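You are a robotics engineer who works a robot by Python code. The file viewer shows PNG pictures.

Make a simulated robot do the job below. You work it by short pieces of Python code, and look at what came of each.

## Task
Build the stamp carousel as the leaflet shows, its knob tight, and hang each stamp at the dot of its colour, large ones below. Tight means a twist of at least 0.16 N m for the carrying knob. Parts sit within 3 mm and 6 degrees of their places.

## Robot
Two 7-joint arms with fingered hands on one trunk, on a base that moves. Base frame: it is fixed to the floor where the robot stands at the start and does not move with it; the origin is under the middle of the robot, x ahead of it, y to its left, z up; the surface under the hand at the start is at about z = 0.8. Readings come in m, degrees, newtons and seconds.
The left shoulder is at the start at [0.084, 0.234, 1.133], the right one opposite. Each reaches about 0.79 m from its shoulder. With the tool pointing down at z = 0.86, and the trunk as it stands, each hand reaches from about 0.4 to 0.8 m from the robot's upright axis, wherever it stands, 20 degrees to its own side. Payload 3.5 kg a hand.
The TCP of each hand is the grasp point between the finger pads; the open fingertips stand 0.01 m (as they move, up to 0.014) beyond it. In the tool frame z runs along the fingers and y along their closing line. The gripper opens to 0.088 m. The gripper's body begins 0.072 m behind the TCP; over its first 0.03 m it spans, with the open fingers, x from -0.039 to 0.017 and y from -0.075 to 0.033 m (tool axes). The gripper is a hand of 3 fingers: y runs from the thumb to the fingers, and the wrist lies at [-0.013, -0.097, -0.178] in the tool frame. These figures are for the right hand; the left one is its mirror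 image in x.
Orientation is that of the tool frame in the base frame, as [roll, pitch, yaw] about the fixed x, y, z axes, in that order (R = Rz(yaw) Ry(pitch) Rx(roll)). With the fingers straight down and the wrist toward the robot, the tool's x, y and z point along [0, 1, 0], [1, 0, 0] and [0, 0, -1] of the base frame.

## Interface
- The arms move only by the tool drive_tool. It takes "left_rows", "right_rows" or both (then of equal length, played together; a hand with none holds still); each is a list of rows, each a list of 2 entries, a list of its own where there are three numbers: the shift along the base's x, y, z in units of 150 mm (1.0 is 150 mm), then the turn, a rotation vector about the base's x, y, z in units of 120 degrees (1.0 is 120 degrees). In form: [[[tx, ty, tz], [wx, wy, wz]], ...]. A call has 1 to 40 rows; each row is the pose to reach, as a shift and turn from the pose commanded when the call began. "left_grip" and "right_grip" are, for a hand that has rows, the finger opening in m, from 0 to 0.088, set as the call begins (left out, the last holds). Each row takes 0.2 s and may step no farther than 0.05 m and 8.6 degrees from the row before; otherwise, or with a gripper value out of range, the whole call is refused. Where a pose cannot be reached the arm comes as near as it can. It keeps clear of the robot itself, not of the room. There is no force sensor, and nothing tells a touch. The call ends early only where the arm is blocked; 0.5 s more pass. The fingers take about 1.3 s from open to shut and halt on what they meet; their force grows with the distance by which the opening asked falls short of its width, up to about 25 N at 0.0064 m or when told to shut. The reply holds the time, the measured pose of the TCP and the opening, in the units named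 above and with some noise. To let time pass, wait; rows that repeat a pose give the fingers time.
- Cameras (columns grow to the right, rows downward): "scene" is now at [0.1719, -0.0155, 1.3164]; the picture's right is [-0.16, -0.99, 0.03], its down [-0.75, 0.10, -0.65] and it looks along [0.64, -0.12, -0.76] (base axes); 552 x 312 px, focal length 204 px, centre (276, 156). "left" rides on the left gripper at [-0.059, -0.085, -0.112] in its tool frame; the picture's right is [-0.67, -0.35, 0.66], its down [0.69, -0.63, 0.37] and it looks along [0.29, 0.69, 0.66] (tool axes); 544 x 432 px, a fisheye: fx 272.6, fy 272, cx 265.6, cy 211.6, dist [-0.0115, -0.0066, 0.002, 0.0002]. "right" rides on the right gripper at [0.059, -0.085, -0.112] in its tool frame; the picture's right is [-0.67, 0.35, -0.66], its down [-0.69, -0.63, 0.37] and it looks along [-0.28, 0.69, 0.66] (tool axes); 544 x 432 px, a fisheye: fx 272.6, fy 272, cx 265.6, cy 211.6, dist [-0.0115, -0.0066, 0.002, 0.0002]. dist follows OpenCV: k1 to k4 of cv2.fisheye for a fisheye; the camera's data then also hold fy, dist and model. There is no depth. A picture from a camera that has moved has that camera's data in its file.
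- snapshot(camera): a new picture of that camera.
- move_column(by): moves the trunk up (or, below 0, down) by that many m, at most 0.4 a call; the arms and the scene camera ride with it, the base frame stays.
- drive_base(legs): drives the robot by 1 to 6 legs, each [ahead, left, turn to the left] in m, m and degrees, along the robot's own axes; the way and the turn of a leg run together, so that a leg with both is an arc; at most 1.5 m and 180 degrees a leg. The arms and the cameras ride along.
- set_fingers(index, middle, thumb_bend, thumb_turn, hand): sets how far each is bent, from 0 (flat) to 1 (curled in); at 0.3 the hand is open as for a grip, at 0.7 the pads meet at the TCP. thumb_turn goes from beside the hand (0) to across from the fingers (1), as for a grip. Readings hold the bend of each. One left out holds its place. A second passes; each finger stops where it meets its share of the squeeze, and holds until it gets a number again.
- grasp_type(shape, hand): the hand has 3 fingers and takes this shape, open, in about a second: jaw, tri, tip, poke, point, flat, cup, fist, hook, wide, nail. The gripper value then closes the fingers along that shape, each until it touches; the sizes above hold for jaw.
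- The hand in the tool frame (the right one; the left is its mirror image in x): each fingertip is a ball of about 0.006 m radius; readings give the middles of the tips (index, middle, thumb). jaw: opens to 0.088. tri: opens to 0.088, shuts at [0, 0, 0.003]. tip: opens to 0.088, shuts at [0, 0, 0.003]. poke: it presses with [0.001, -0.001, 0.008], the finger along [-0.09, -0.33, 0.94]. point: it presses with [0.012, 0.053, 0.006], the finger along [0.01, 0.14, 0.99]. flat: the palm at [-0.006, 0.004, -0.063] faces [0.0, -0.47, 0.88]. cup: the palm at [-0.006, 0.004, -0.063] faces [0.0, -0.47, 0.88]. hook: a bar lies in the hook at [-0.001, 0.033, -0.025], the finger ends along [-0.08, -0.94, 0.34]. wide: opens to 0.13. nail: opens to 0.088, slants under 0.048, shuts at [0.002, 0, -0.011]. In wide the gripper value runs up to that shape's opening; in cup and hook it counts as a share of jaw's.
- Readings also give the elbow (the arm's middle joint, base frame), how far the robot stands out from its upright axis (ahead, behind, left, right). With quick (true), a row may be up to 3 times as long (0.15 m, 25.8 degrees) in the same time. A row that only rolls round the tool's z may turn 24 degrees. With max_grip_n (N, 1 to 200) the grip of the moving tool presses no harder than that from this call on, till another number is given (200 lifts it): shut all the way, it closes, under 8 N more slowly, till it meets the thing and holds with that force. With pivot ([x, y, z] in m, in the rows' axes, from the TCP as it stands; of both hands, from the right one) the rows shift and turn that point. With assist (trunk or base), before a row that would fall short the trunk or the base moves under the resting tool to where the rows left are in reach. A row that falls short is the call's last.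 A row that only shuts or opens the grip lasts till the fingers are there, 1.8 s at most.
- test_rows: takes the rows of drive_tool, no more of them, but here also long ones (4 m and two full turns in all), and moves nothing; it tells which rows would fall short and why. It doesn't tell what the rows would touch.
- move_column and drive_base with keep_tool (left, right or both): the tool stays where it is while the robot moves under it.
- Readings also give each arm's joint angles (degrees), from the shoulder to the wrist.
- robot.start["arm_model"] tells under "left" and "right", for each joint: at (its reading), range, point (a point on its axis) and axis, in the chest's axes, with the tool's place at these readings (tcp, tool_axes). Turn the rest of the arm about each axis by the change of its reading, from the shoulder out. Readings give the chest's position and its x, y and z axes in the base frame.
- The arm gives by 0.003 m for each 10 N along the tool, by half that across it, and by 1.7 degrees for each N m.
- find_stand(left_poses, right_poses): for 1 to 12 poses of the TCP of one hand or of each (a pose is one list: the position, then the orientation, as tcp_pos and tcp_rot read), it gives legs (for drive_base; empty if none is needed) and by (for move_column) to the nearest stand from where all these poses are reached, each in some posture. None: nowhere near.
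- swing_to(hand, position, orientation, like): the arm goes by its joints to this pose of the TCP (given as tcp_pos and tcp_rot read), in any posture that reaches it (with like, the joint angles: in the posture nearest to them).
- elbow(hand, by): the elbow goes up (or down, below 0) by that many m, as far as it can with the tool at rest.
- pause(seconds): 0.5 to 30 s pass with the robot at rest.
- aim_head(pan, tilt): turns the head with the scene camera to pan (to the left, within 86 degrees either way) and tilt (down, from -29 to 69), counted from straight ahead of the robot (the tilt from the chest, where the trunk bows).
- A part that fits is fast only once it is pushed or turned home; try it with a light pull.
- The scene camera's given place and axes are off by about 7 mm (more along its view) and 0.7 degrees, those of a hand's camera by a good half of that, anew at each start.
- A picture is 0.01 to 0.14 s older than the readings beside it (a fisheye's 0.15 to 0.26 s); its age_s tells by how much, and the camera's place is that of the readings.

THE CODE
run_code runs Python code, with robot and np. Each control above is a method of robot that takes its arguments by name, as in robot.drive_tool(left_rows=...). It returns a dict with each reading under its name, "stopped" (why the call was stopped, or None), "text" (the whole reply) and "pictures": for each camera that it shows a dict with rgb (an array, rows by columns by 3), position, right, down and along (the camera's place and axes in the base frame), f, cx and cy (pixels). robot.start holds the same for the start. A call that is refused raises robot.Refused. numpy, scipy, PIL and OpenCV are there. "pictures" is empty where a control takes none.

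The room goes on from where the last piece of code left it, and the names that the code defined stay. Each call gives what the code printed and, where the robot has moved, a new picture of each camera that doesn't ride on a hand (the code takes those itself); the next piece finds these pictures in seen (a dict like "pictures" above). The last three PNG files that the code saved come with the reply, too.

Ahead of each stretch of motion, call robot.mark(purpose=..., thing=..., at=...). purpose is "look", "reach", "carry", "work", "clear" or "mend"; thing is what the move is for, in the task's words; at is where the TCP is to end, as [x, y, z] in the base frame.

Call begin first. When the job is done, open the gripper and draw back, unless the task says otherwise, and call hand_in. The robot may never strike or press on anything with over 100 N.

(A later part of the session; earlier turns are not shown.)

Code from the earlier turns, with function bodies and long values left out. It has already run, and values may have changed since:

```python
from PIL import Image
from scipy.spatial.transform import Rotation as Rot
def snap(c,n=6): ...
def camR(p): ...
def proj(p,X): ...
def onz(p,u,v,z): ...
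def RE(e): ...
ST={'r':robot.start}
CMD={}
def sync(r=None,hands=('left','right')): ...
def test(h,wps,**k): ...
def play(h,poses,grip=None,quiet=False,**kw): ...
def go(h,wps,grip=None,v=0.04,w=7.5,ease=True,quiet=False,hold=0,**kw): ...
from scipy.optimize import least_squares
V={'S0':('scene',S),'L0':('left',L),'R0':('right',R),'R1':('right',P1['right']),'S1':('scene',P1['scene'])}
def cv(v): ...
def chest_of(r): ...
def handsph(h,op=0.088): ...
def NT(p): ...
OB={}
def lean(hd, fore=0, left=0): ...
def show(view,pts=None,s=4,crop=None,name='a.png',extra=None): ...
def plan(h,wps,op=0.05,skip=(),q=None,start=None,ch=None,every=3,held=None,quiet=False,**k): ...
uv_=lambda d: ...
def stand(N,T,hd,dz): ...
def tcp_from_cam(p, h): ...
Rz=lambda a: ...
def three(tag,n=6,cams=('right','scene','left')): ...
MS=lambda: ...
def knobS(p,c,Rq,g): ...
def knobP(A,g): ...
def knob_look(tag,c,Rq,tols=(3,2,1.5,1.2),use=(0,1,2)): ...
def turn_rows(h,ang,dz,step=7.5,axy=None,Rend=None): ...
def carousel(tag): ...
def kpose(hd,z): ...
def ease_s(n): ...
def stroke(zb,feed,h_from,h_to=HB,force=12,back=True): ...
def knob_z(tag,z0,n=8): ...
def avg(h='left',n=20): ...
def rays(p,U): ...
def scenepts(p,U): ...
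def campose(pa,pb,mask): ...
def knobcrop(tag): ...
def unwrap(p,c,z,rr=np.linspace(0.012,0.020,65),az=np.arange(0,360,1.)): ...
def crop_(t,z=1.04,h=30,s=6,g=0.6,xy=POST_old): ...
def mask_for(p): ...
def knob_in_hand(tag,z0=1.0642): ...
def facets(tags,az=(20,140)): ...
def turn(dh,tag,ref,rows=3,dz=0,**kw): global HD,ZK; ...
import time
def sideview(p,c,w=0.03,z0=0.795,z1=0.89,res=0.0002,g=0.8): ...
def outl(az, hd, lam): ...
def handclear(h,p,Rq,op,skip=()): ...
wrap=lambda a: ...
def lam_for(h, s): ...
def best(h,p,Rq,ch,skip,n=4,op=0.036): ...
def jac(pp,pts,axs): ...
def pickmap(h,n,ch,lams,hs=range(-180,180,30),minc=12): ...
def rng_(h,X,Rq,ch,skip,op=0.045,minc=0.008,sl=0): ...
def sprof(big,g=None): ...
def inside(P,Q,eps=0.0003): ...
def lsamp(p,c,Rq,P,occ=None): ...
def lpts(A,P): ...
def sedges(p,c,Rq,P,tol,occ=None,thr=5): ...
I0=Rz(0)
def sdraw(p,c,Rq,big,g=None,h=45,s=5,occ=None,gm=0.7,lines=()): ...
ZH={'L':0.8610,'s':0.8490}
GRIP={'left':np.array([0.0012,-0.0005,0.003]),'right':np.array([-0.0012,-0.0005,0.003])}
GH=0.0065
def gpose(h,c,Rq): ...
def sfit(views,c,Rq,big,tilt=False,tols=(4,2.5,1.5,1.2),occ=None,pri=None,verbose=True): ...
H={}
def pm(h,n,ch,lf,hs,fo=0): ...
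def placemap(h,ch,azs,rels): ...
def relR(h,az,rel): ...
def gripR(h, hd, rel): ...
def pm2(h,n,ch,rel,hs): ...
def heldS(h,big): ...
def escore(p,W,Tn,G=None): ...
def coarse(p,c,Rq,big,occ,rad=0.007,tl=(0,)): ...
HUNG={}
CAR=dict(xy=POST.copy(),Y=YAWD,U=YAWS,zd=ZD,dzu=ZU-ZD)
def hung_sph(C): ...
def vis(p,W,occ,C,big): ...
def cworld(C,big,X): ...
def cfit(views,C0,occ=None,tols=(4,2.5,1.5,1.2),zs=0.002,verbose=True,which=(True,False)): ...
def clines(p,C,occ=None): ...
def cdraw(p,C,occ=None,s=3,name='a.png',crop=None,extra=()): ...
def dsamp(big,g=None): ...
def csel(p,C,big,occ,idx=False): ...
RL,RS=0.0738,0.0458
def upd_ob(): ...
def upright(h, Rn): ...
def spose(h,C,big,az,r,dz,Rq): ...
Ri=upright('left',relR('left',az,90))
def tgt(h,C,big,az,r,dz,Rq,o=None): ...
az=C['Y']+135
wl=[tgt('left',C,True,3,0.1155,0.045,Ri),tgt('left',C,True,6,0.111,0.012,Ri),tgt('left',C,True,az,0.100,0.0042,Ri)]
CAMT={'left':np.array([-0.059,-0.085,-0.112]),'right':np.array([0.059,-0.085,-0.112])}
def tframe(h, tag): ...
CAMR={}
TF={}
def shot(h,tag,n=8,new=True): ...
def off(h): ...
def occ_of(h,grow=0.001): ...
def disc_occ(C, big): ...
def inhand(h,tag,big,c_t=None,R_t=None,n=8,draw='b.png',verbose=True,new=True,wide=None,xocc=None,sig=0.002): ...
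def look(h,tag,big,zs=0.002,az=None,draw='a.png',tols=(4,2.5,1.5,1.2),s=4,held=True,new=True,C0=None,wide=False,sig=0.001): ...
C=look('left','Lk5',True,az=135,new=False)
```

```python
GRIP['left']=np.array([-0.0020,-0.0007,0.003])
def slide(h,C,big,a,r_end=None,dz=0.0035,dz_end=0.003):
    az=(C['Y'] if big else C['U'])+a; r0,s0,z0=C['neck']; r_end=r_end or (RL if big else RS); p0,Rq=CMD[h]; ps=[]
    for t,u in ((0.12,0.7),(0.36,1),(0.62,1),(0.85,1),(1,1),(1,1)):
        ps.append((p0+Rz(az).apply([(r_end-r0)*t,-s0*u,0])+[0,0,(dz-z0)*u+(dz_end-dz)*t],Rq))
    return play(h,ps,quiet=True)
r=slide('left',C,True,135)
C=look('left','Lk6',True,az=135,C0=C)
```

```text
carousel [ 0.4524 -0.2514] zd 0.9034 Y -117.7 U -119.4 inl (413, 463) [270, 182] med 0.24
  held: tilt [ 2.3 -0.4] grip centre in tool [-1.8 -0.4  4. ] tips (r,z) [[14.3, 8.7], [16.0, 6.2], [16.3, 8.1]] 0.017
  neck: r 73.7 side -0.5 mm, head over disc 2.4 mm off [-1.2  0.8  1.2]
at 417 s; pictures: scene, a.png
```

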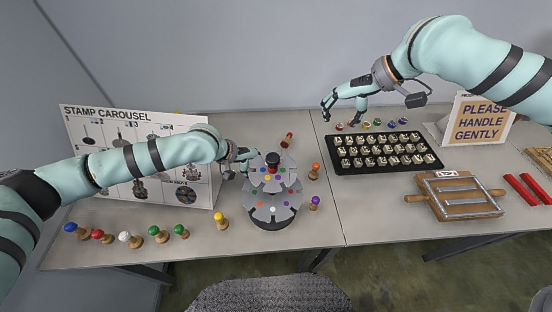

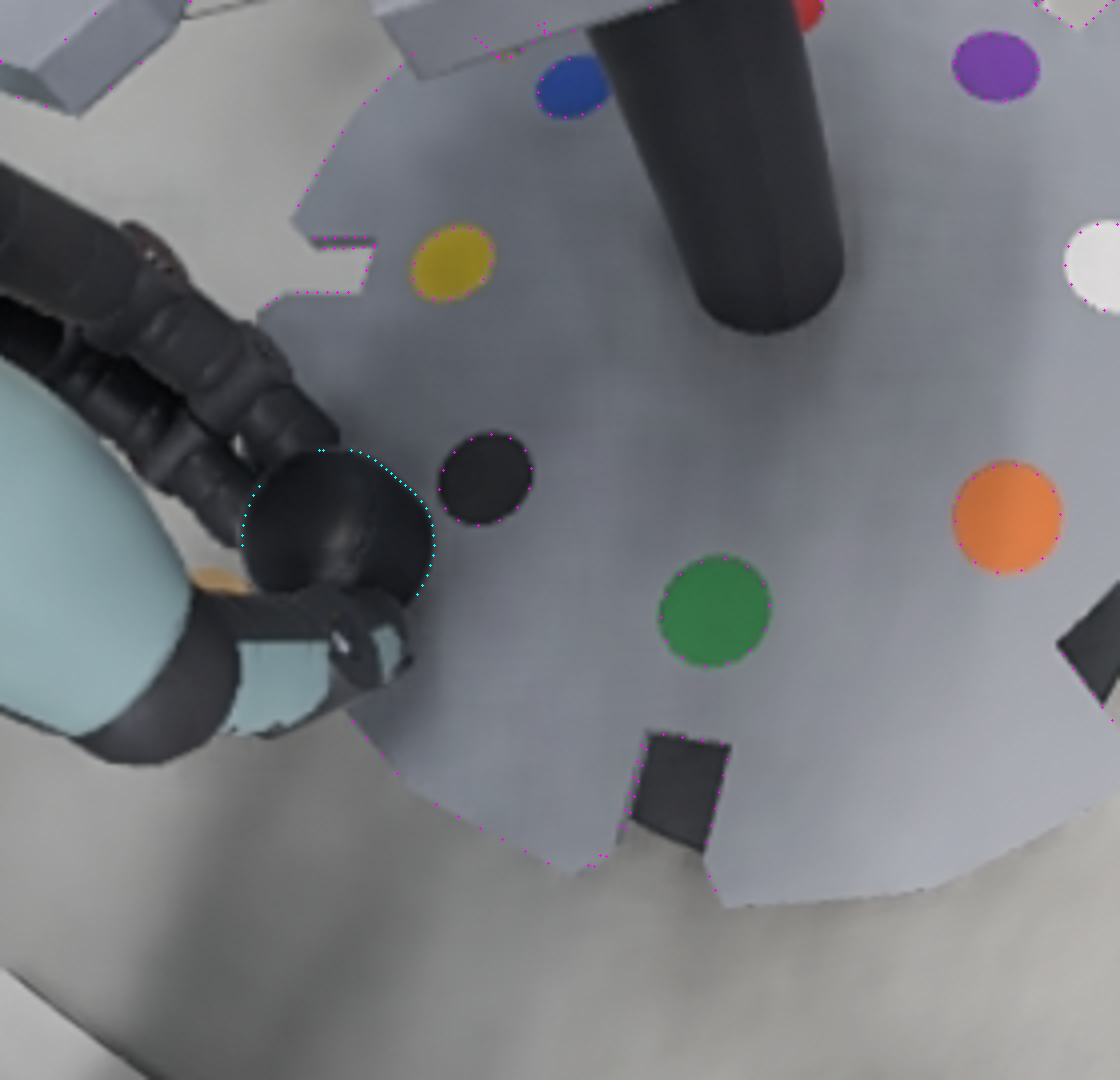

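```python
HUNG['Lk']=(True,135); CAR.update(Y=C['Y']); upd_ob()
chN=chest_of(ST['r'])
for rel in (-90,-60,-45): print(rel,pm2('left','Lp',chN,rel,range(-140,-50,10)))
print('right',pm2('right','Lp',stand(0.125,-0.0145,-25,0.0),90,range(50,120,10)))
chB2=stand(0.03,0.02,-20,0.11); placemap('left',chB2,(197,),(-45,-60,-90)); placemap('right',chB2,(197,242,),(90,60))
```

```text
-90 [(-100, 18, 'leaf', -29, '100%'), (-90, 17, 'd_on', 36, '100%')]
-60 [(-90, 7, 'leaf', 49, '100%'), (-80, 24, 'leaf', -17, '100%'), (-70, 9, 'd_on', 61, '95%')]
-45 [(-80, 13, 'leaf', -16, '100%'), (-70, 21, 'd_on', 44, '100%')]
right [(50, 16, 'd_on', 4, '85%'), (60, 32, 'd_on', -6, '84%'), (70, 49, 'd_on', -19, '72%'), (80, 55, 'd_on', -37, '62%'), (90, 30, 'd_on', -42, '53%')]
    l 197 [(-45, 48, 81, 127, '100%'), (-60, 51, 86, 102, '94%'), (-90, 61, 89, 76, '95%')]
    r 197 [(90, 61, 120, 163, '63%'), (60, 52, 128, 129, '100%')]
    r 242 [(90, 60, 118, 124, '100%'), (60, 52, 113, 67, '100%')]
at 417 s; pictures: none, as the robot has not moved
```

```python
def release(h,C,big,a,op=0.038,push=0.0005,drop=0.0012):
    az=(C['Y'] if big else C['U'])+a; r0,s0,z0=C['neck']; p0,Rq=CMD[h]; dr=(RL if big else RS)-push-r0
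    p1=p0+Rz(az).apply([np.clip(dr,-0.004,0),0,0])+[0,0,min(0,drop-z0)]
    play(h,[(p1,Rq)],quiet=True)
    return play(h,[(p1,Rq)],grip=op,quiet=True)
cP=np.array([*OB['Lp'][0],ZH['L']])+[0.001,0,0]; Rp=gripR('left',-80,-60); pp,_=gpose('left',cP,Rp)
p0,R0=CMD['left']; az=C['Y']+135
wl=[(p0+0.022*uv_(az)+[0,0,0.006],R0),(p0+0.045*uv_(az-25)+[0,0,0.02],lean(-77,3,2)),(pp+[0,0,0.04],Rp)]
qL,worst,fail=plan('left',wl+[(pp,Rp)],op=0.04,every=1,skip=('Lp',)); print(worst,fail); t=test('left',wl+[(pp,Rp)])
```

```text
0 [ 0.539 -0.225  0.921]  [ 59  44 -67 100  80 -54  36] elbz 1.13 [(9, 'D', 2), (10, 'hLk', 0)] arm (34, 'd_on', 13) body 189
1 [ 0.549 -0.224  0.925]  [ 59  44 -66  99  81 -54  34] elbz 1.13 [(16, 'D', 0), (16, 'hLk', 2)] arm (29, 'leaf', 15) body 193
2 [ 0.556 -0.228  0.929]  [ 60  44 -66  99  79 -54  34] elbz 1.14 [(19, 'hLk', 2), (23, 'D', 2)] arm (29, 'leaf', 15) body 193
3 [ 0.562 -0.231  0.933]  [ 61  44 -66  98  77 -54  33] elbz 1.14 [(23, 'hLk', 2), (29, 'D', 2)] arm (30, 'leaf', 15) body 193
4 [ 0.569 -0.235  0.937]  [ 61  43 -66  98  75 -54  32] elbz 1.14 [(29, 'hLk', 2), (30, 'leaf', 15)] arm (30, 'leaf', 15) body 193
5 [ 0.575 -0.24   0.933]  [ 61  42 -66  97  71 -54  32] elbz 1.14 [(29, 'd_on', 17), (29, 'leaf', 15)] arm (29, 'd_on', 17) body 191
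6 [ 0.581 -0.246  0.929]  [ 61  41 -67  96  67 -53  32] elbz 1.13 [(21, 'd_on', 17), (28, 'leaf', 15)] arm (21, 'd_on', 17) body 189
7 [ 0.587 -0.251  0.925]  [ 60  40 -67  95  63 -52  31] elbz 1.13 [(14, 'd_on', 17), (28, 'leaf', 15)] arm (14, 'd_on', 17) body 187
8 [ 0.593 -0.257  0.921]  [ 60  39 -67  94  59 -52  31] elbz 1.12 [(9, 'd_on', 17), (28, 'leaf', 15)] arm (9, 'd_on', 17) body 184
9 [ 0.599 -0.262  0.917]  [ 59  37 -67  93  55 -51  31] elbz 1.12 [(7, 'd_on', 17), (28, 'leaf', 15)] arm (7, 'd_on', 17) body 182
10 [ 0.606 -0.268  0.912]  [ 58  36 -67  92  51 -50  30] elbz 1.11 [(8, 'd_on', 17), (28, 'leaf', 15)] arm (8, 'd_on', 17) body 180
11 [ 0.608 -0.27   0.901]  [ 57  35 -67  90  48 -48  30] elbz 1.10 [(16, 'd_on', 17), (27, 'leaf', 15)] arm (16, 'd_on', 17) body 177
12 [ 0.608 -0.27   0.886]  [ 56  34 -67  88  47 -46  29] elbz 1.10 [(24, 'd_on', 18), (25, 'leaf', 15)] arm (24, 'd_on', 18) body 175
13 [ 0.608 -0.27   0.871]  [ 55  33 -68  86  45 -44  28] elbz 1.09 [(23, 'leaf', 15), (28, 'D', 17)] arm (23, 'leaf', 15) body 173
(7, 'd_on', 17) False
every row is in reach
left fingertips at the last pose, as now bent (base frame): [[0.605, -0.284, 0.87], [0.618, -0.28, 0.873], [0.605, -0.253, 0.867]]
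at 417 s; pictures: scene
```

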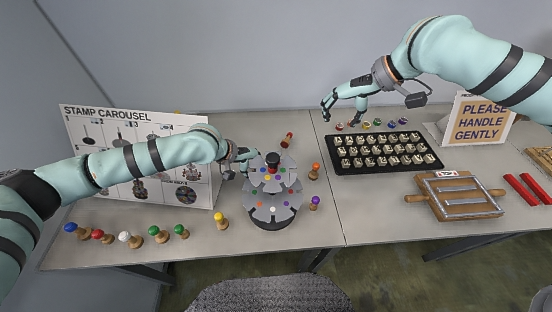

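```python
Rpre=lean(-80,7,-8)
wl=[(p0+0.022*uv_(az)+[0,0,0.006],R0),(p0+0.047*uv_(az-28)+[0,0,0.012],lean(-77,3,3)),(pp+[0.002,0,0.036],Rpre)]
qL,worst,fail=plan('left',wl+[(pp,Rp)],op=0.04,every=1,skip=('Lp',)); print(worst,fail)
robot.mark(purpose='clear',thing='large black stamp',at=list(wl[0][0]))
release('left',C,True,135,op=0.04)
robot.mark(purpose='reach',thing='large purple stamp',at=list(pp))
r=go('left',wl,v=0.02,w=6,hold=1)
def find(h,tag,n,c0=None,draw='b.png',new=True,zsig=0.001):
    big=n[0]=='L'; p=shot(h,tag,8,new); oc=occ_of(h); c0=np.array([*OB[n][0],ZH[n[0]]]) if c0 is None else c0
    c,_=coarse(p,c0,I0,big,oc,0.0056); 
    c,_=sfit([p],c,I0,big,occ=oc,tols=(3,2,1.5,1.2),pri=lambda c,R_:np.full(4,(c[2]-ZH[n[0]])/zsig))
    if draw: Image.fromarray(sdraw(p,c,I0,big,occ=oc,h=60)).save(draw)
    print('  off',np.round(off(h)*1000,1)); return c
def check_hung(p,C,n,occ=None,draw=None):
    big,a=HUNG[n]; az=(C['Y'] if big else C['U'])+a; zt=C['zd']+(0 if big else C['dzu']); c=np.array([*C['xy'],zt])+(RL if big else RS)*uv_(az)
    oc=disc_occ(C,big) if occ is None else np.vstack([occ,disc_occ(C,big)])
    c,Rq=sfit([p],c,I0,big,tilt=False,occ=oc,tols=(3,2,1.5),verbose=False,pri=lambda c,R_:np.full(4,(c[2]-zt)/0.0002)); d=Rz(-az).apply(c-[*C['xy'],zt])
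    print('  hung',n,'r %.1f side %.1f dz %.1f'%tuple(d*1000))
    if draw: Image.fromarray(sdraw(p,c,Rq,big,occ=oc,h=60)).save(draw)
    return d
cP=find('left','Lp0','Lp')
C=look('left','Lp0',True,held=False,new=False,draw=None); check_hung(cv('LLp0'),C,'Lk',occ_of('left'),draw='c.png'); show(cv('LLp0'),{},2,None,'a.png')
```

```text
0 [ 0.538 -0.225  0.921]  [ 59  44 -67 100  80 -54  36] elbz 1.13 [(9, 'D', 2), (10, 'hLk', 0)] arm (33, 'd_on', 13) body 189
1 [ 0.549 -0.224  0.924]  [ 59  44 -66  98  81 -54  34] elbz 1.13 [(15, 'D', 0), (16, 'hLk', 2)] arm (28, 'leaf', 15) body 193
2 [ 0.556 -0.229  0.925]  [ 60  44 -66  98  80 -54  33] elbz 1.13 [(18, 'hLk', 2), (20, 'D', 2)] arm (26, 'leaf', 15) body 193
3 [ 0.564 -0.233  0.927]  [ 60  43 -66  97  78 -53  31] elbz 1.14 [(22, 'hLk', 2), (25, 'D', 2)] arm (25, 'leaf', 15) body 193
4 [ 0.571 -0.238  0.929]  [ 61  42 -66  96  76 -53  30] elbz 1.14 [(24, 'leaf', 15), (27, 'hLk', 2)] arm (24, 'leaf', 15) body 193
5 [ 0.58  -0.245  0.924]  [ 61  41 -67  94  73 -52  28] elbz 1.13 [(20, 'leaf', 15), (24, 'd_on', 17)] arm (20, 'leaf', 15) body 192
6 [ 0.589 -0.253  0.919]  [ 61  39 -67  92  71 -50  26] elbz 1.13 [(16, 'leaf', 15), (18, 'd_on', 17)] arm (16, 'leaf', 15) body 191
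7 [ 0.598 -0.26   0.913]  [ 61  38 -67  89  68 -49  24] elbz 1.12 [(14, 'd_on', 17), (14, 'leaf', 15)] arm (14, 'd_on', 17) body 190
8 [ 0.607 -0.268  0.908]  [ 61  36 -67  87  65 -47  22] elbz 1.12 [(14, 'd_on', 17), (14, 'leaf', 15)] arm (14, 'd_on', 17) body 188
9 [ 0.609 -0.27   0.897]  [ 59  35 -67  86  59 -46  23] elbz 1.11 [(16, 'd_on', 17), (16, 'leaf', 15)] arm (16, 'd_on', 17) body 184
10 [ 0.608 -0.27   0.884]  [ 57  34 -67  86  52 -45  25] elbz 1.10 [(20, 'leaf', 15), (26, 'd_on', 17)] arm (20, 'leaf', 15) body 178
11 [ 0.608 -0.27   0.871]  [ 54  32 -66  86  45 -45  27] elbz 1.08 [(23, 'leaf', 15), (28, 'D', 17)] arm (23, 'leaf', 15) body 171
(9, 'D', 2) False
left t 420.6 [0.6092, -0.2703, 0.9079] [172.9, -7.8, 10.2] open 0.0383 J [60.4, 36.2, -66.7, 87.4, 63.8, -47.2, 22.8] elb [0.5275, 0.1253, 1.1191]
  err mm [-0.4 -0.6  0.9] deg 0.29
  stamp [ 0.6117 -0.2722  0.858 ] tilt [-0. -0.] n 183 inl 173 med 0.29
  off [-1.5  0.7  0.8]
  carousel [ 0.4553 -0.2528] zd 0.8998 Y -118.2 U -119.8 inl (110, 132) [121] med 0.32
  hung Lk r 73.1 side 1.2 dz 0.0
at 421 s; pictures: scene, b.png, c.png, a.png
```

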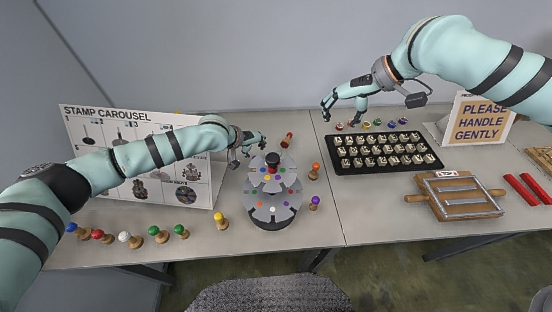

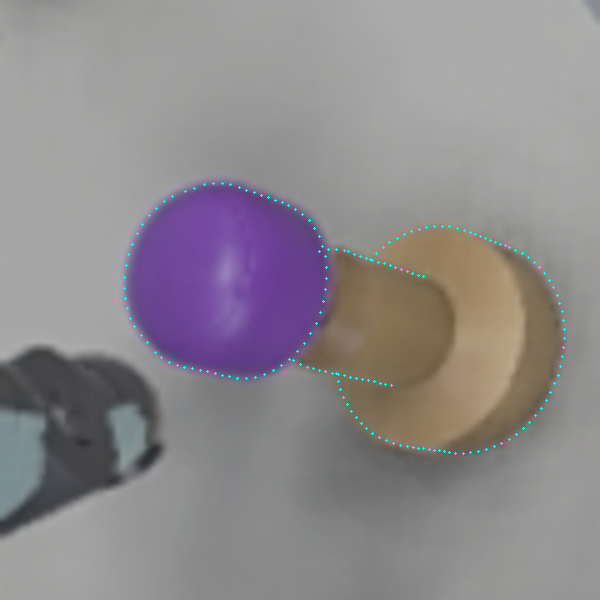

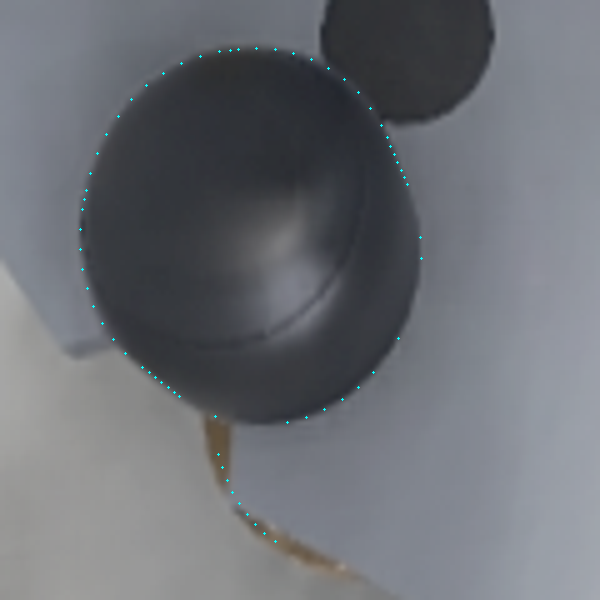

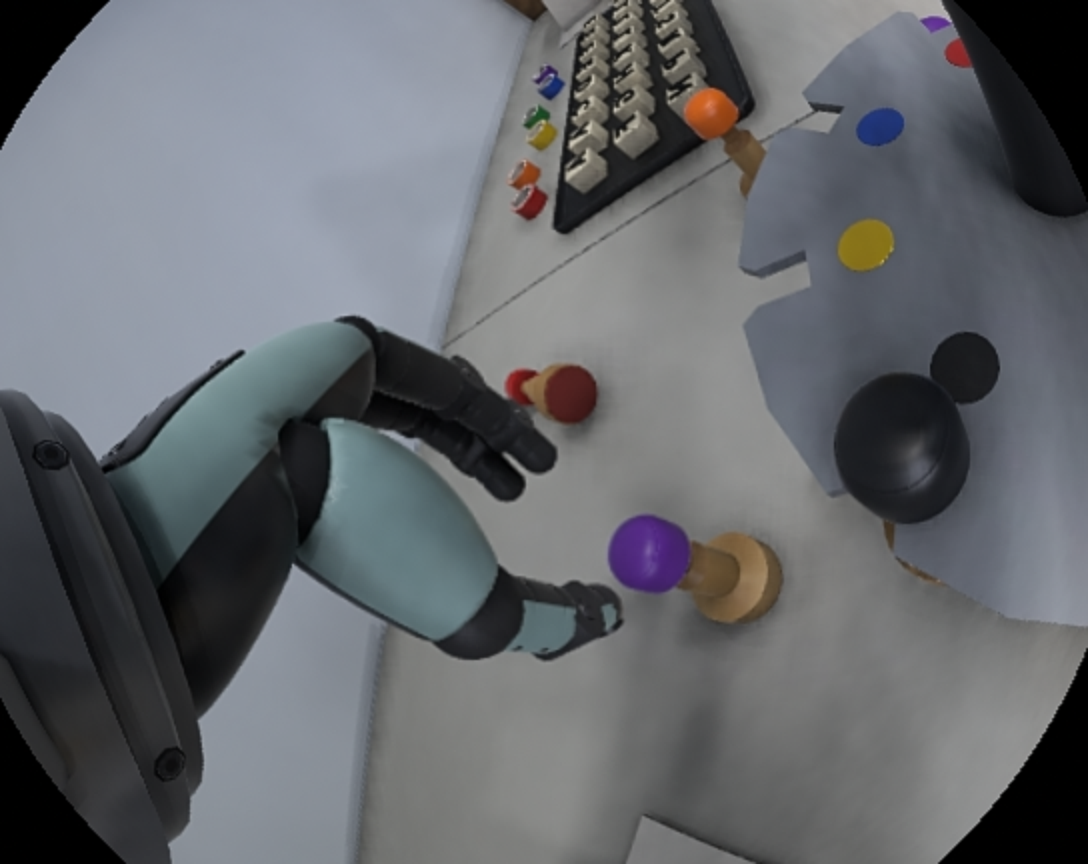

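```python
GRIP['left']=np.array([-0.0020,-0.0007,0.0025])
def grab(h,c,Rq,tag,big,force=8,v=0.018,gh=GH):
    p=np.array(c)+[0,0,gh]-Rq.apply(GRIP[h])+off(h)
    go(h,[(p,Rq)],v=v,w=5,quiet=True)
    r=play(h,[CMD[h]],grip=0.0,max_grip_n=force,quiet=True)
    H[h]=inhand(h,tag,big); print('  tips',r[h+'_fingertips'])
Rp=gripR('left',-83,-70); c=cP+[-0.0004,0.0003,0.0008]
qL,worst,fail=plan('left',[(gpose('left',c,Rp)[0]+off('left'),Rp)],op=0.04,every=1,skip=('Lp',))
if worst[0]>8 and not fail: grab('left',c,Rp,'Lp1',True,gh=0.006)
```

```text
0 [ 0.61  -0.27   0.898]  [ 59  35 -67  86  60 -46  22] elbz 1.11 [(16, 'd_on', 17), (17, 'leaf', 15)] arm (16, 'd_on', 17) body 184
1 [ 0.61  -0.271  0.888]  [ 58  34 -68  85  56 -46  23] elbz 1.11 [(20, 'leaf', 15), (23, 'd_on', 17)] arm (20, 'leaf', 15) body 180
2 [ 0.611 -0.271  0.879]  [ 57  33 -68  85  51 -46  23] elbz 1.10 [(23, 'leaf', 15), (28, 'd_on', 18)] arm (23, 'leaf', 15) body 176
3 [ 0.611 -0.271  0.869]  [ 56  32 -68  84  47 -46  23] elbz 1.09 [(26, 'D', 17), (26, 'leaf', 16)] arm (26, 'D', 17) body 172
  held: tilt [-0.9  0.2] grip centre in tool [-5.3 -3.  -2.5] tips (r,z) [[17.5, 3.3], [19.2, 6.0], [18.3, 2.0]] 0.0167
  tips [[-0.0048, 0.0139, 0.003], [0.0091, 0.008, 0.0038], [0.0016, -0.0198, 0.0025]]
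at 423 s; pictures: scene, b.png
```

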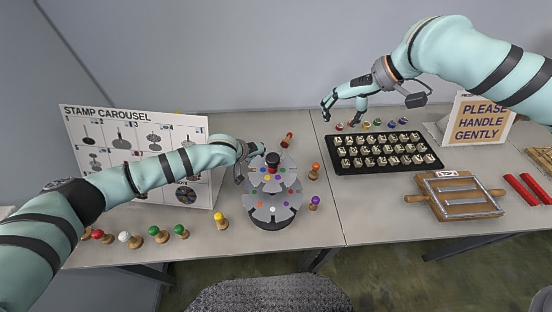

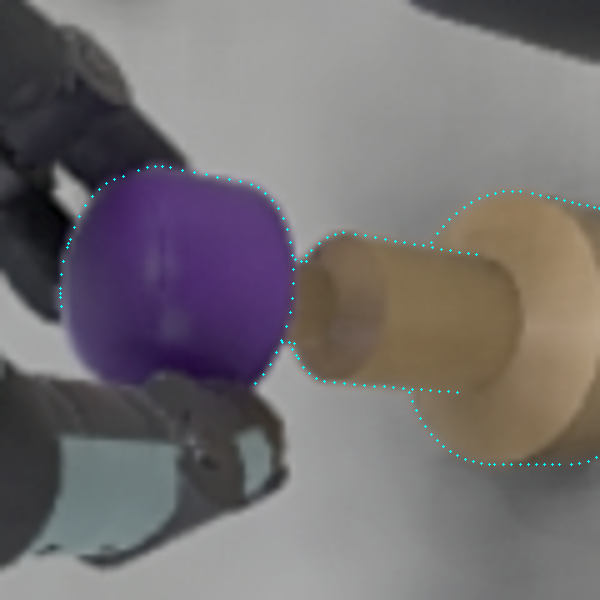

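```python
print({k:v for k,v in robot.snapshot(camera='left')['pictures']['left'].items() if k!='rgb'})
H['left']=inhand('left','Lp2',True,*H['left'][:2],sig=0.004)
print(np.abs(cv('LLp2')['rgb'].astype(float)-cv('LLp1')['rgb']).mean(), H['left'][2], off('left'))
C=look('left','Lp2',True,held=False,new=False,draw='a.png',zs=0.004)
show(cv('LLp2'),{},2,None,'a.png')
```

```text
{'position': array([ 0.5085, -0.188 ,  0.9474]), 'right': array([-0.4591,  0.2034, -0.8648]), 'down': array([ 0.6958,  0.6875, -0.2078]), 'along': array([ 0.5523, -0.6971, -0.4572]), 'f': 272.6, 'cx': 265.6, 'cy': 211.6, 'fy': 272.0, 'dist': array([-0.0115, -0.0066,  0.002 ,  0.0002]), 'model': 'fisheye', 'age_s': 0.214}
  held: tilt [-0.9  0.3] grip centre in tool [-5.4 -3.2 -2.7] tips (r,z) [[17.8, 3.0], [19.5, 5.7], [18.1, 1.8]] 0.0167
1.1750862381989833 [ 0.605  -0.2702  0.862 ] [-0.0003  0.0014  0.0006]
  carousel [ 0.451  -0.2514] zd 0.9033 Y -117.9 U -119.8 inl (65, 82) [71] med 0.13
at 423 s; pictures: b.png, a.png
```

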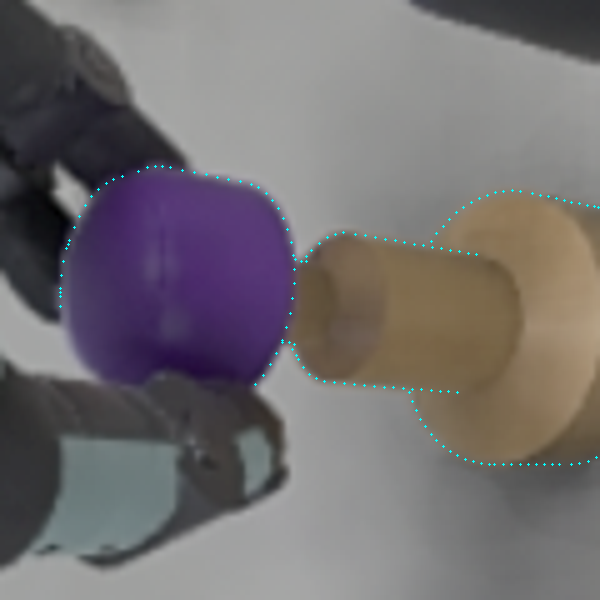

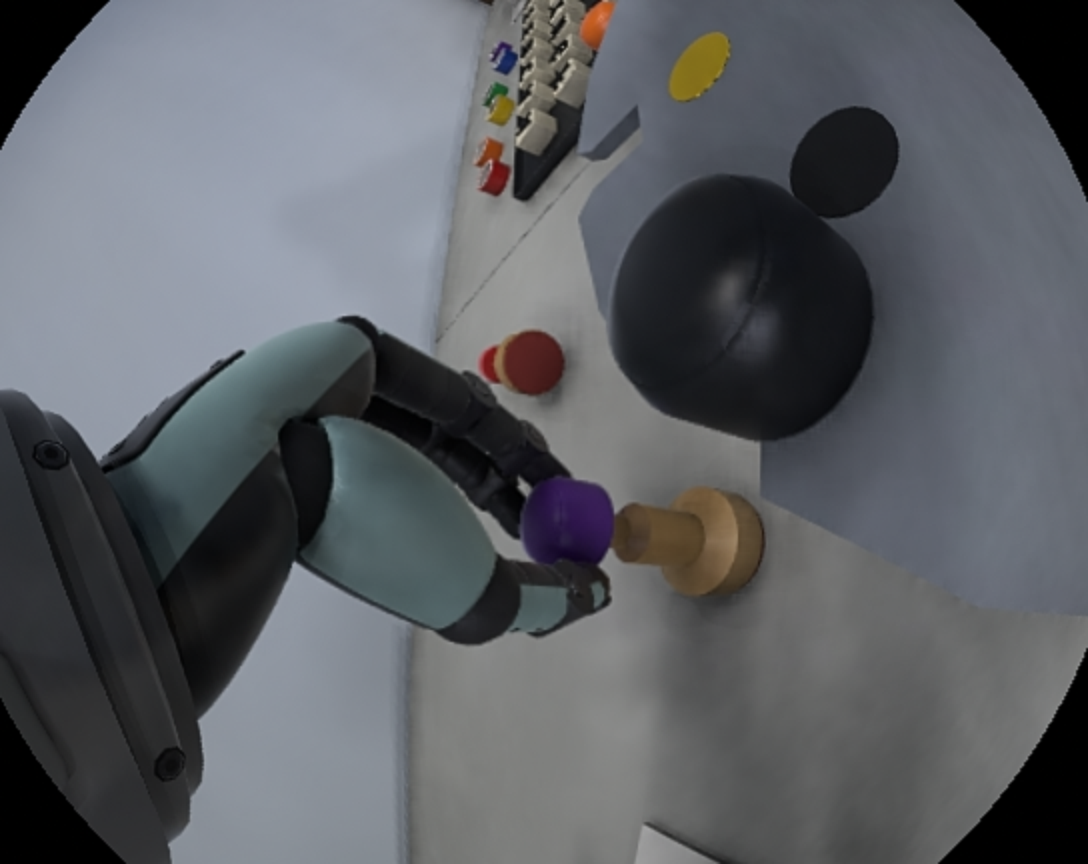

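```python
GRIP['left']=np.array([-0.0004,-0.0008,0.0022])
def shot(h,tag,n=8,new=True):
    if new: time.sleep(0.45); three(tag,n,(h,))
    k=h[0].upper()+tag; TF[h]=tcp_from_cam(V[k][1],h); return cv(k)
c=H['left'][2].copy()
robot.mark(purpose='mend',thing='large purple stamp, grip it centred',at=list(CMD['left'][0]))
play('left',[CMD['left']],grip=0.036,quiet=True)
grab('left',c,Rp,'Lp3',True,gh=0.006)
```

```text
held: tilt [-0.3  1.2] grip centre in tool [ 1.1 -2.2  2.4] tips (r,z) [[17.0, 6.2], [20.2, 9.9], [16.0, 5.7]] 0.0205
  tips [[-0.0047, 0.0138, 0.0025], [0.0087, 0.0168, 0.0032], [-0.0001, -0.0181, 0.0013]]
at 426 s; pictures: scene, b.png
```

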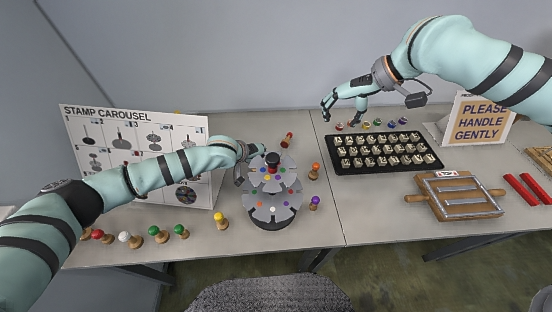

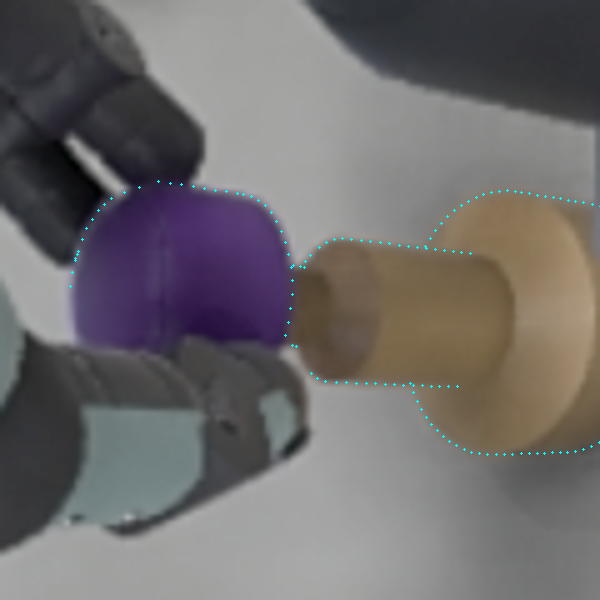

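```python
OB.pop('Lp'); p0,R0=CMD['left']
wl=[(p0+[0.001,0,0.012],R0,0.012),(p0+[0.008,-0.006,0.04],lean(-83,6,-10),0.025),(np.array([0.612,-0.29,1.0]),lean(-83,4,-6)),(np.array([0.595,-0.25,1.10]),lean(-78,4,-8)),(np.array([0.54,-0.14,1.16]),lean(-70,5,-12)),(np.array([0.47,-0.04,1.17]),gripR('left',-60,-70))]
qL,worst,fail=plan('left',wl,op=0.02,every=2,held=heldS('left',True)); print(worst,fail); t=test('left',wl)
```

```text
0 [ 0.605 -0.269  0.883]  [ 56  33 -67  88  48 -48  25] elbz 1.09 [(4, 'table', 32), (22, 'd_on', 15)] arm (22, 'd_on', 15) body 173
2 [ 0.61  -0.274  0.903]  [ 61  35 -68  86  61 -47  20] elbz 1.12 [(14, 'd_on', 17), (21, 'leaf', 15)] arm (14, 'd_on', 17) body 184
4 [ 0.612 -0.278  0.928]  [ 65  36 -68  85  70 -48  18] elbz 1.14 [(14, 'd_on', 17), (21, 'leaf', 15)] arm (14, 'd_on', 17) body 190
6 [ 0.612 -0.283  0.957]  [ 68  36 -67  86  76 -52  19] elbz 1.15 [(27, 'leaf', 15), (32, 'd_on', 17)] arm (27, 'leaf', 15) body 194
8 [ 0.612 -0.288  0.986]  [ 71  37 -67  86  81 -55  19] elbz 1.17 [(42, 'leaf', 15), (50, 'D', 32)] arm (42, 'leaf', 15) body 196
10 [ 0.61  -0.284  1.014]  [ 74  39 -66  89  84 -58  23] elbz 1.19 [(61, 'D', 32), (61, 'leaf', 15)] arm (61, 'leaf', 15) body 199
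12 [ 0.605 -0.274  1.041]  [ 76  42 -65  93  85 -62  28] elbz 1.21 [(70, 'd_on', 32), (77, 'D', 32)] arm (78, 'leaf', 14) body 201
14 [ 0.6   -0.263  1.068]  [ 78  45 -65  98  86 -65  33] elbz 1.22 [(60, 'd_on', 32), (87, 'leaf', 5)] arm (98, 'leaf', 14) body 199
16 [ 0.596 -0.252  1.095]  [ 81  48 -64 101  88 -68  37] elbz 1.24 [(58, 'd_on', 32), (89, 'leaf', 2)] arm (121, 'leaf', 14) body 197
18 [ 0.585 -0.231  1.111]  [ 82  52 -64 108  88 -70  42] elbz 1.25 [(56, 'd_on', 32), (79, 'leaf', 32)] arm (137, 'leaf', 13) body 187
20 [ 0.574 -0.207  1.123]  [ 83  57 -63 115  89 -72  47] elbz 1.27 [(60, 'd_on', 32), (74, 'leaf', 32)] arm (151, 'leaf', 13) body 175
22 [ 0.562 -0.183  1.136]  [ 83  62 -63 121  89 -74  52] elbz 1.28 [(69, 'd_on', 32), (77, 'leaf', 32)] arm (141, 'wall', 24) body 159
24 [ 0.55  -0.16   1.149]  [ 85  66 -62 127  91 -76  57] elbz 1.29 [(83, 'd_on', 32), (89, 'leaf', 32)] arm (126, 'wall', 24) body 136
26 [ 0.537 -0.136  1.16 ]  [ 86  71 -61 132  93 -78  61] elbz 1.31 [(98, 'd_on', 32), (106, 'leaf', 32)] arm (111, 'wall', 24) body 112
28 [ 0.52  -0.112  1.163]  [ 87  75 -61 139  92 -81  67] elbz 1.32 [(100, 'wall', 24), (109, 'd_on', 32)] arm (100, 'wall', 24) body 84
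30 [ 0.504 -0.088  1.165] FAIL [  53   37  -12  143  128 -163   99] elbz 1.11 [(124, 'd_on', 32), (143, 'knob', 32)] arm (169, 'sill', 24) body 59
31 [ 0.495 -0.076  1.166] FAIL [  55   40  -13  143  132 -163  102] elbz 1.13 [(132, 'd_on', 32), (152, 'knob', 32)] arm (169, 'sill', 24) body 56
32 [ 0.487 -0.064  1.168] FAIL [  57   43  -13  143  136 -163  105] elbz 1.14 [(141, 'd_on', 32), (163, 'knob', 32)] arm (171, 'sill', 24) body 53
33 [ 0.478 -0.052  1.169] FAIL [  58   46  -13  143  140 -163  108] elbz 1.16 [(150, 'd_on', 32), (161, 'wall', 24)] arm (161, 'wall', 24) body 49
34 [ 0.47 -0.04  1.17] FAIL [  60   48  -14  143  144 -163  110] elbz 1.17 [(152, 'wall', 24), (161, 'd_on', 32)] arm (152, 'wall', 24) body 45
(4, 'table', 32) True
left hand would fall short: row 14, 15, 16 (row 14: joint 4 at its end (1 is at the shoulder); short by 0.018 m and 2.0 degrees; the last pose is in reach with the trunk moved by -0.1 m; with assist the robot looks for a place from which the rows are in reach)
left fingertips at the last pose, as now bent (base frame): [[0.473, -0.054, 1.168], [0.486, -0.049, 1.173], [0.462, -0.024, 1.167]]
at 426 s; pictures: scene
```

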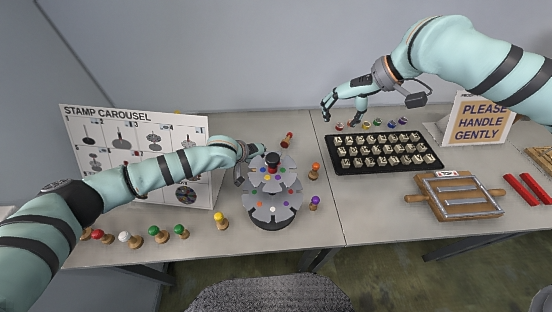

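```python
wl=wl[:3]+[(np.array([0.605,-0.27,1.06]),lean(-80,4,-8))]
robot.mark(purpose='carry',thing='large purple stamp',at=list(wl[-1][0]))
play('left',[CMD['left']],quiet=True)
r=go('left',wl,v=0.03)
H['left']=inhand('left','Lp4',True,*H['left'][:2],wide=True,sig=0.004)
robot.mark(purpose='mend',thing='large red stamp, lying on its side',at=[0.69,-0.463,0.815])
r=robot.move_column(by=-0.12,keep_tool='left'); ST['r']=r; print(r['text']); sync(r)
```

```text
left t 428.7 [0.6041, -0.2693, 1.0602] [175.9, -7.8, 10.2] open 0.018 J [78.5, 44.2, -65.5, 96.9, 85.1, -63.9, 32.4] elb [0.5564, 0.1245, 1.2209]
  err mm [-0.9  0.7  0.2] deg 0.29
  held: tilt [11.1  0.2] grip centre in tool [ 3.  -0.7  3.8] tips (r,z) [[16.0, 6.1], [18.0, 10.6], [15.2, 4.3]] 0.018
t: 431.2
left_tcp_pos: [0.6038, -0.269, 1.0606]
left_tcp_rot: [175.9, -7.8, 10.2]
left_opening: 0.0014
left_shape: jaw
left_bend: [0.7, 0.68, 0.69, 1.0]
left_fingertips: [[-0.0048, 0.0038, 0.0038], [0.0089, 0.0082, 0.0043], [-0.0001, -0.0083, 0.0026]]
left_joint angles: [98.7, 52.5, -59.9, 103.8, 102.3, -77.7, 41.1]
left_elbow: [0.5878, 0.1174, 1.1704]
right_tcp_pos: [0.4408, -0.4218, 0.9907]
right_tcp_rot: [-179.7, 0.0, 129.9]
right_opening: 0.0434
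right_shape: jaw
right_bend: [0.5, 0.5, 0.51, 1.0]
right_fingertips: [[0.0049, 0.0278, 0.0029], [-0.0085, 0.0287, 0.0024], [0.0014, -0.0294, 0.0019]]
right_joint angles: [67.5, 80.9, -41.4, 121.0, 122.9, -73.6, 11.5]
right_elbow: [0.1168, -0.6147, 1.123]
trunk travel left (down, up): [-0.189, 0.266]
robot x, y, heading: [0.1071, -0.0656, -25.1]
stands out: [0.569, 0.265, 0.428, 0.565]
chest position: [0.1375, -0.0757, 1.108]
chest axes: [[0.8894, -0.4159, -0.1899], [0.4237, 0.9058, 0.0007], [0.1718, -0.0811, 0.9818]]
head pan, tilt: [-4.9, 47.9]
at 431 s; pictures: scene, b.png
```

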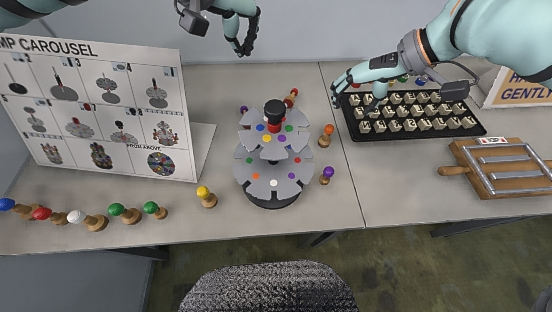

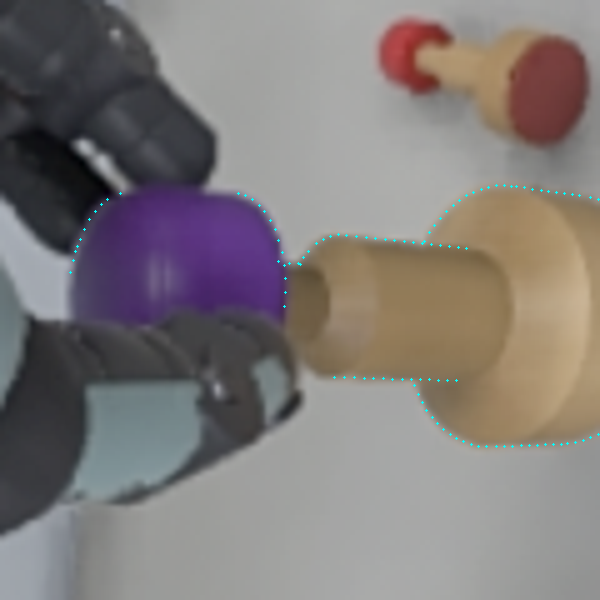

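```python
vs=three('f0',8)
show(vs[1],{},6,(190,70,370,220),'a.png'); show(vs[2],{},2,None,'b.png'); show(vs[0],{},2,None,'c.png')
```

```text
at 431 s; pictures: a.png, b.png, c.png
```

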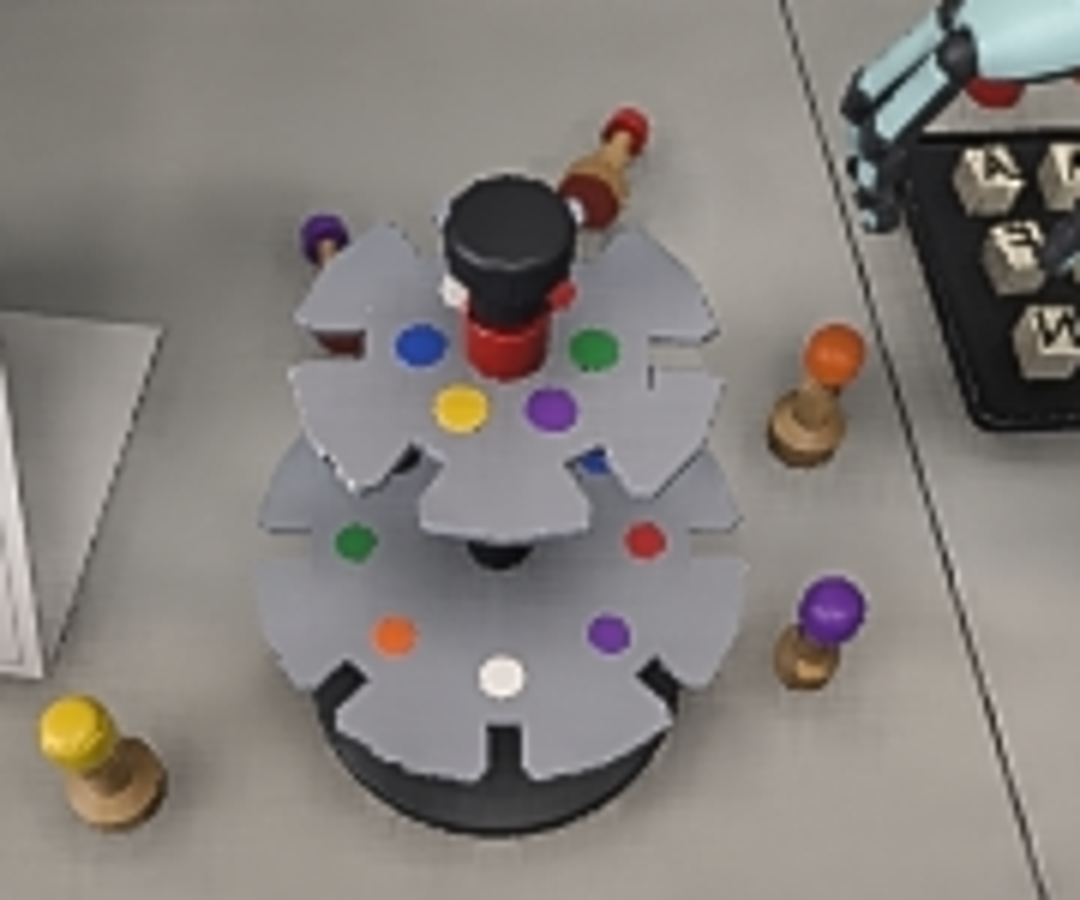

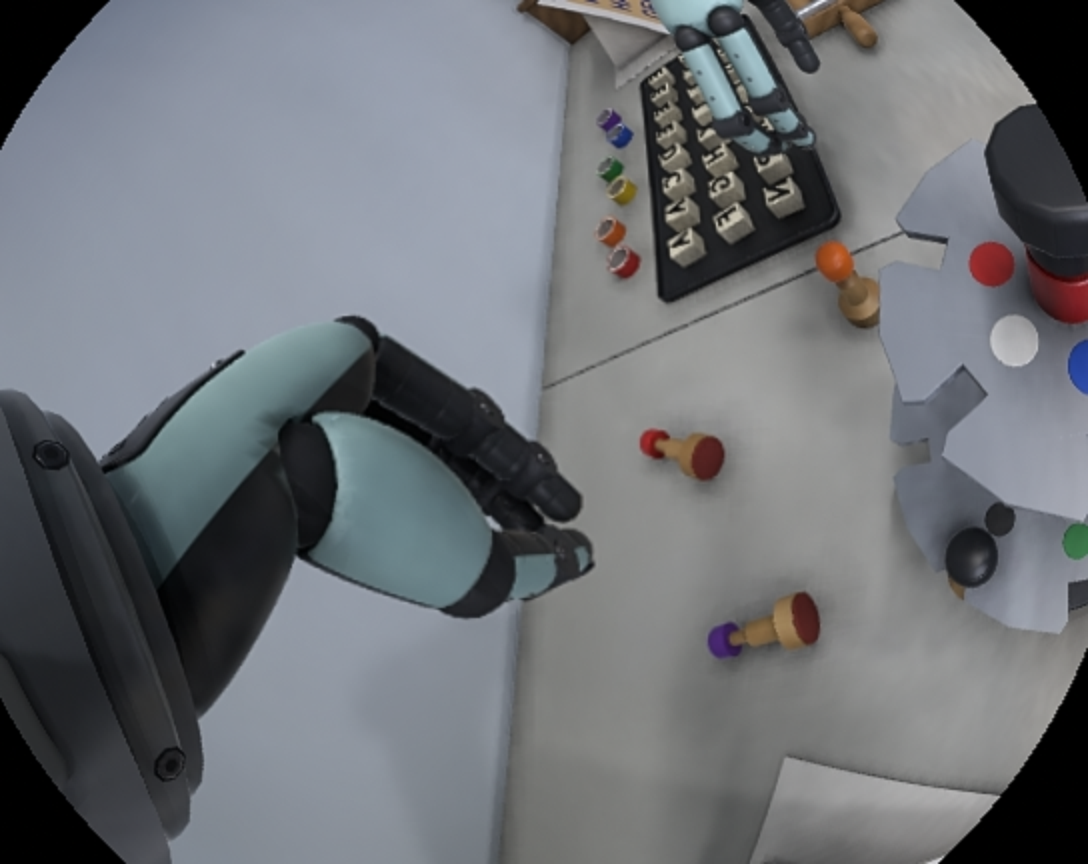

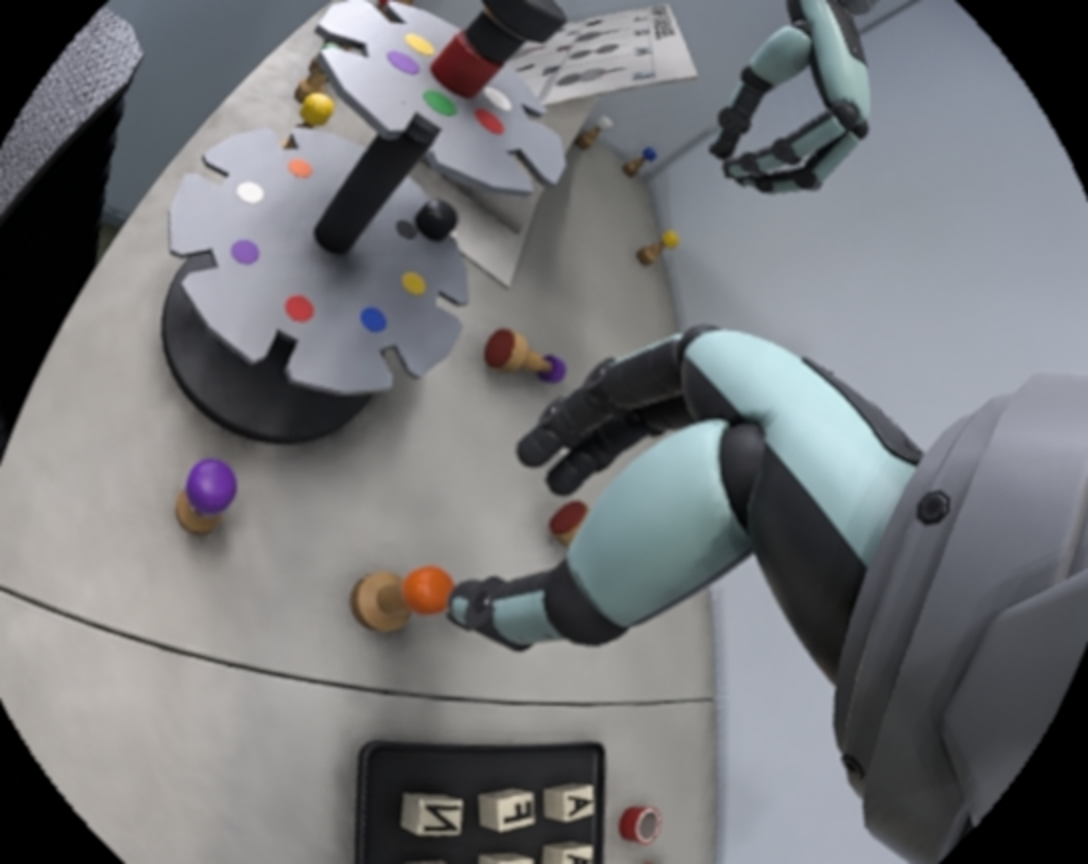

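```python
def lieR(az,dip=6.7): return Rz(az)*Rot.from_euler('y',90+dip,degrees=True)
def liefit(views,c,az,tols=(4,2.5,1.5,1.2),occ=None,zs=0.001):
    P=sprof(True); c=np.array(c,float); z0=0.8012+0.0123+0.0013
    for tol in tols:
        D=[(p,sedges(p,c,lieR(az),P,tol,occ)) for p in views]; D=[(p,lpts(e[0],P)[0],e[1],e[2]) for p,e in D if e is not None]
        s=least_squares(lambda x:np.concatenate([((proj(p,c+x[:3]+lieR(az+x[3]).apply(X))-U)*Nn).sum(1)/0.4 for p,X,U,Nn in D]+[np.full(4,(c[2]+x[2]-z0)/zs)]),np.zeros(4),loss='soft_l1',x_scale=[.001]*3+[1]); c=c+s.x[:3]; az+=s.x[3]
    print('  lying: underside',np.round(c,4),'az %.1f'%az,'n',len(s.fun),'med %.2f'%(np.median(np.abs(s.fun))*.4)); return c,az
hp=onz(vs[2],723/2,640/2,0.8135); fp=onz(vs[2],808/2,620/2,0.820); print(hp,fp,onz(vs[0],553/2,368/2,0.8135),onz(vs[0],500/2,346/2,0.82))
az=np.degrees(np.arctan2(*(hp-fp)[[1,0]])); cLp,azLp=liefit([vs[0],vs[2]],hp-0.007*uv_(az)+[0,0,0.001],az)
cLr,azLr=liefit([vs[1],vs[2]],np.array([0.692,-0.465,0.8148])-0.007*uv_(-50.5),-50.5)
Image.fromarray(np.hstack([sdraw(vs[2],cLp,lieR(azLp),True,h=45,s=5),sdraw(vs[0],cLp,lieR(azLp),True,h=45,s=5),sdraw(vs[2],cLr,lieR(azLr),True,h=45,s=5)])).save('a.png')
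Cc=cfit([vs[0],vs[1]],CAR); check_hung(vs[0],Cc,'Lk'); print(NT(cLp),NT(cLr))
```

```text
[ 0.7    -0.2847  0.8135] [ 0.6337 -0.2654  0.82  ] [ 0.703  -0.2802  0.8135] [ 0.638  -0.2644  0.82  ]
  lying: underside [ 0.6901 -0.2814  0.8163] az -13.7 n 394 med 0.31
  lying: underside [ 0.6891 -0.4623  0.8104] az -51.3 n 375 med 0.24
  carousel [ 0.4507 -0.2512] zd 0.9050 Y -118.0 U -119.4 inl (1054, 1187) [349, 270, 283, 274] med 0.29
  hung Lk r 73.8 side 0.9 dz -0.0
[0.7444 0.0353 0.8163] [ 0.8196 -0.1292  0.8104]
at 431 s; pictures: a.png
```

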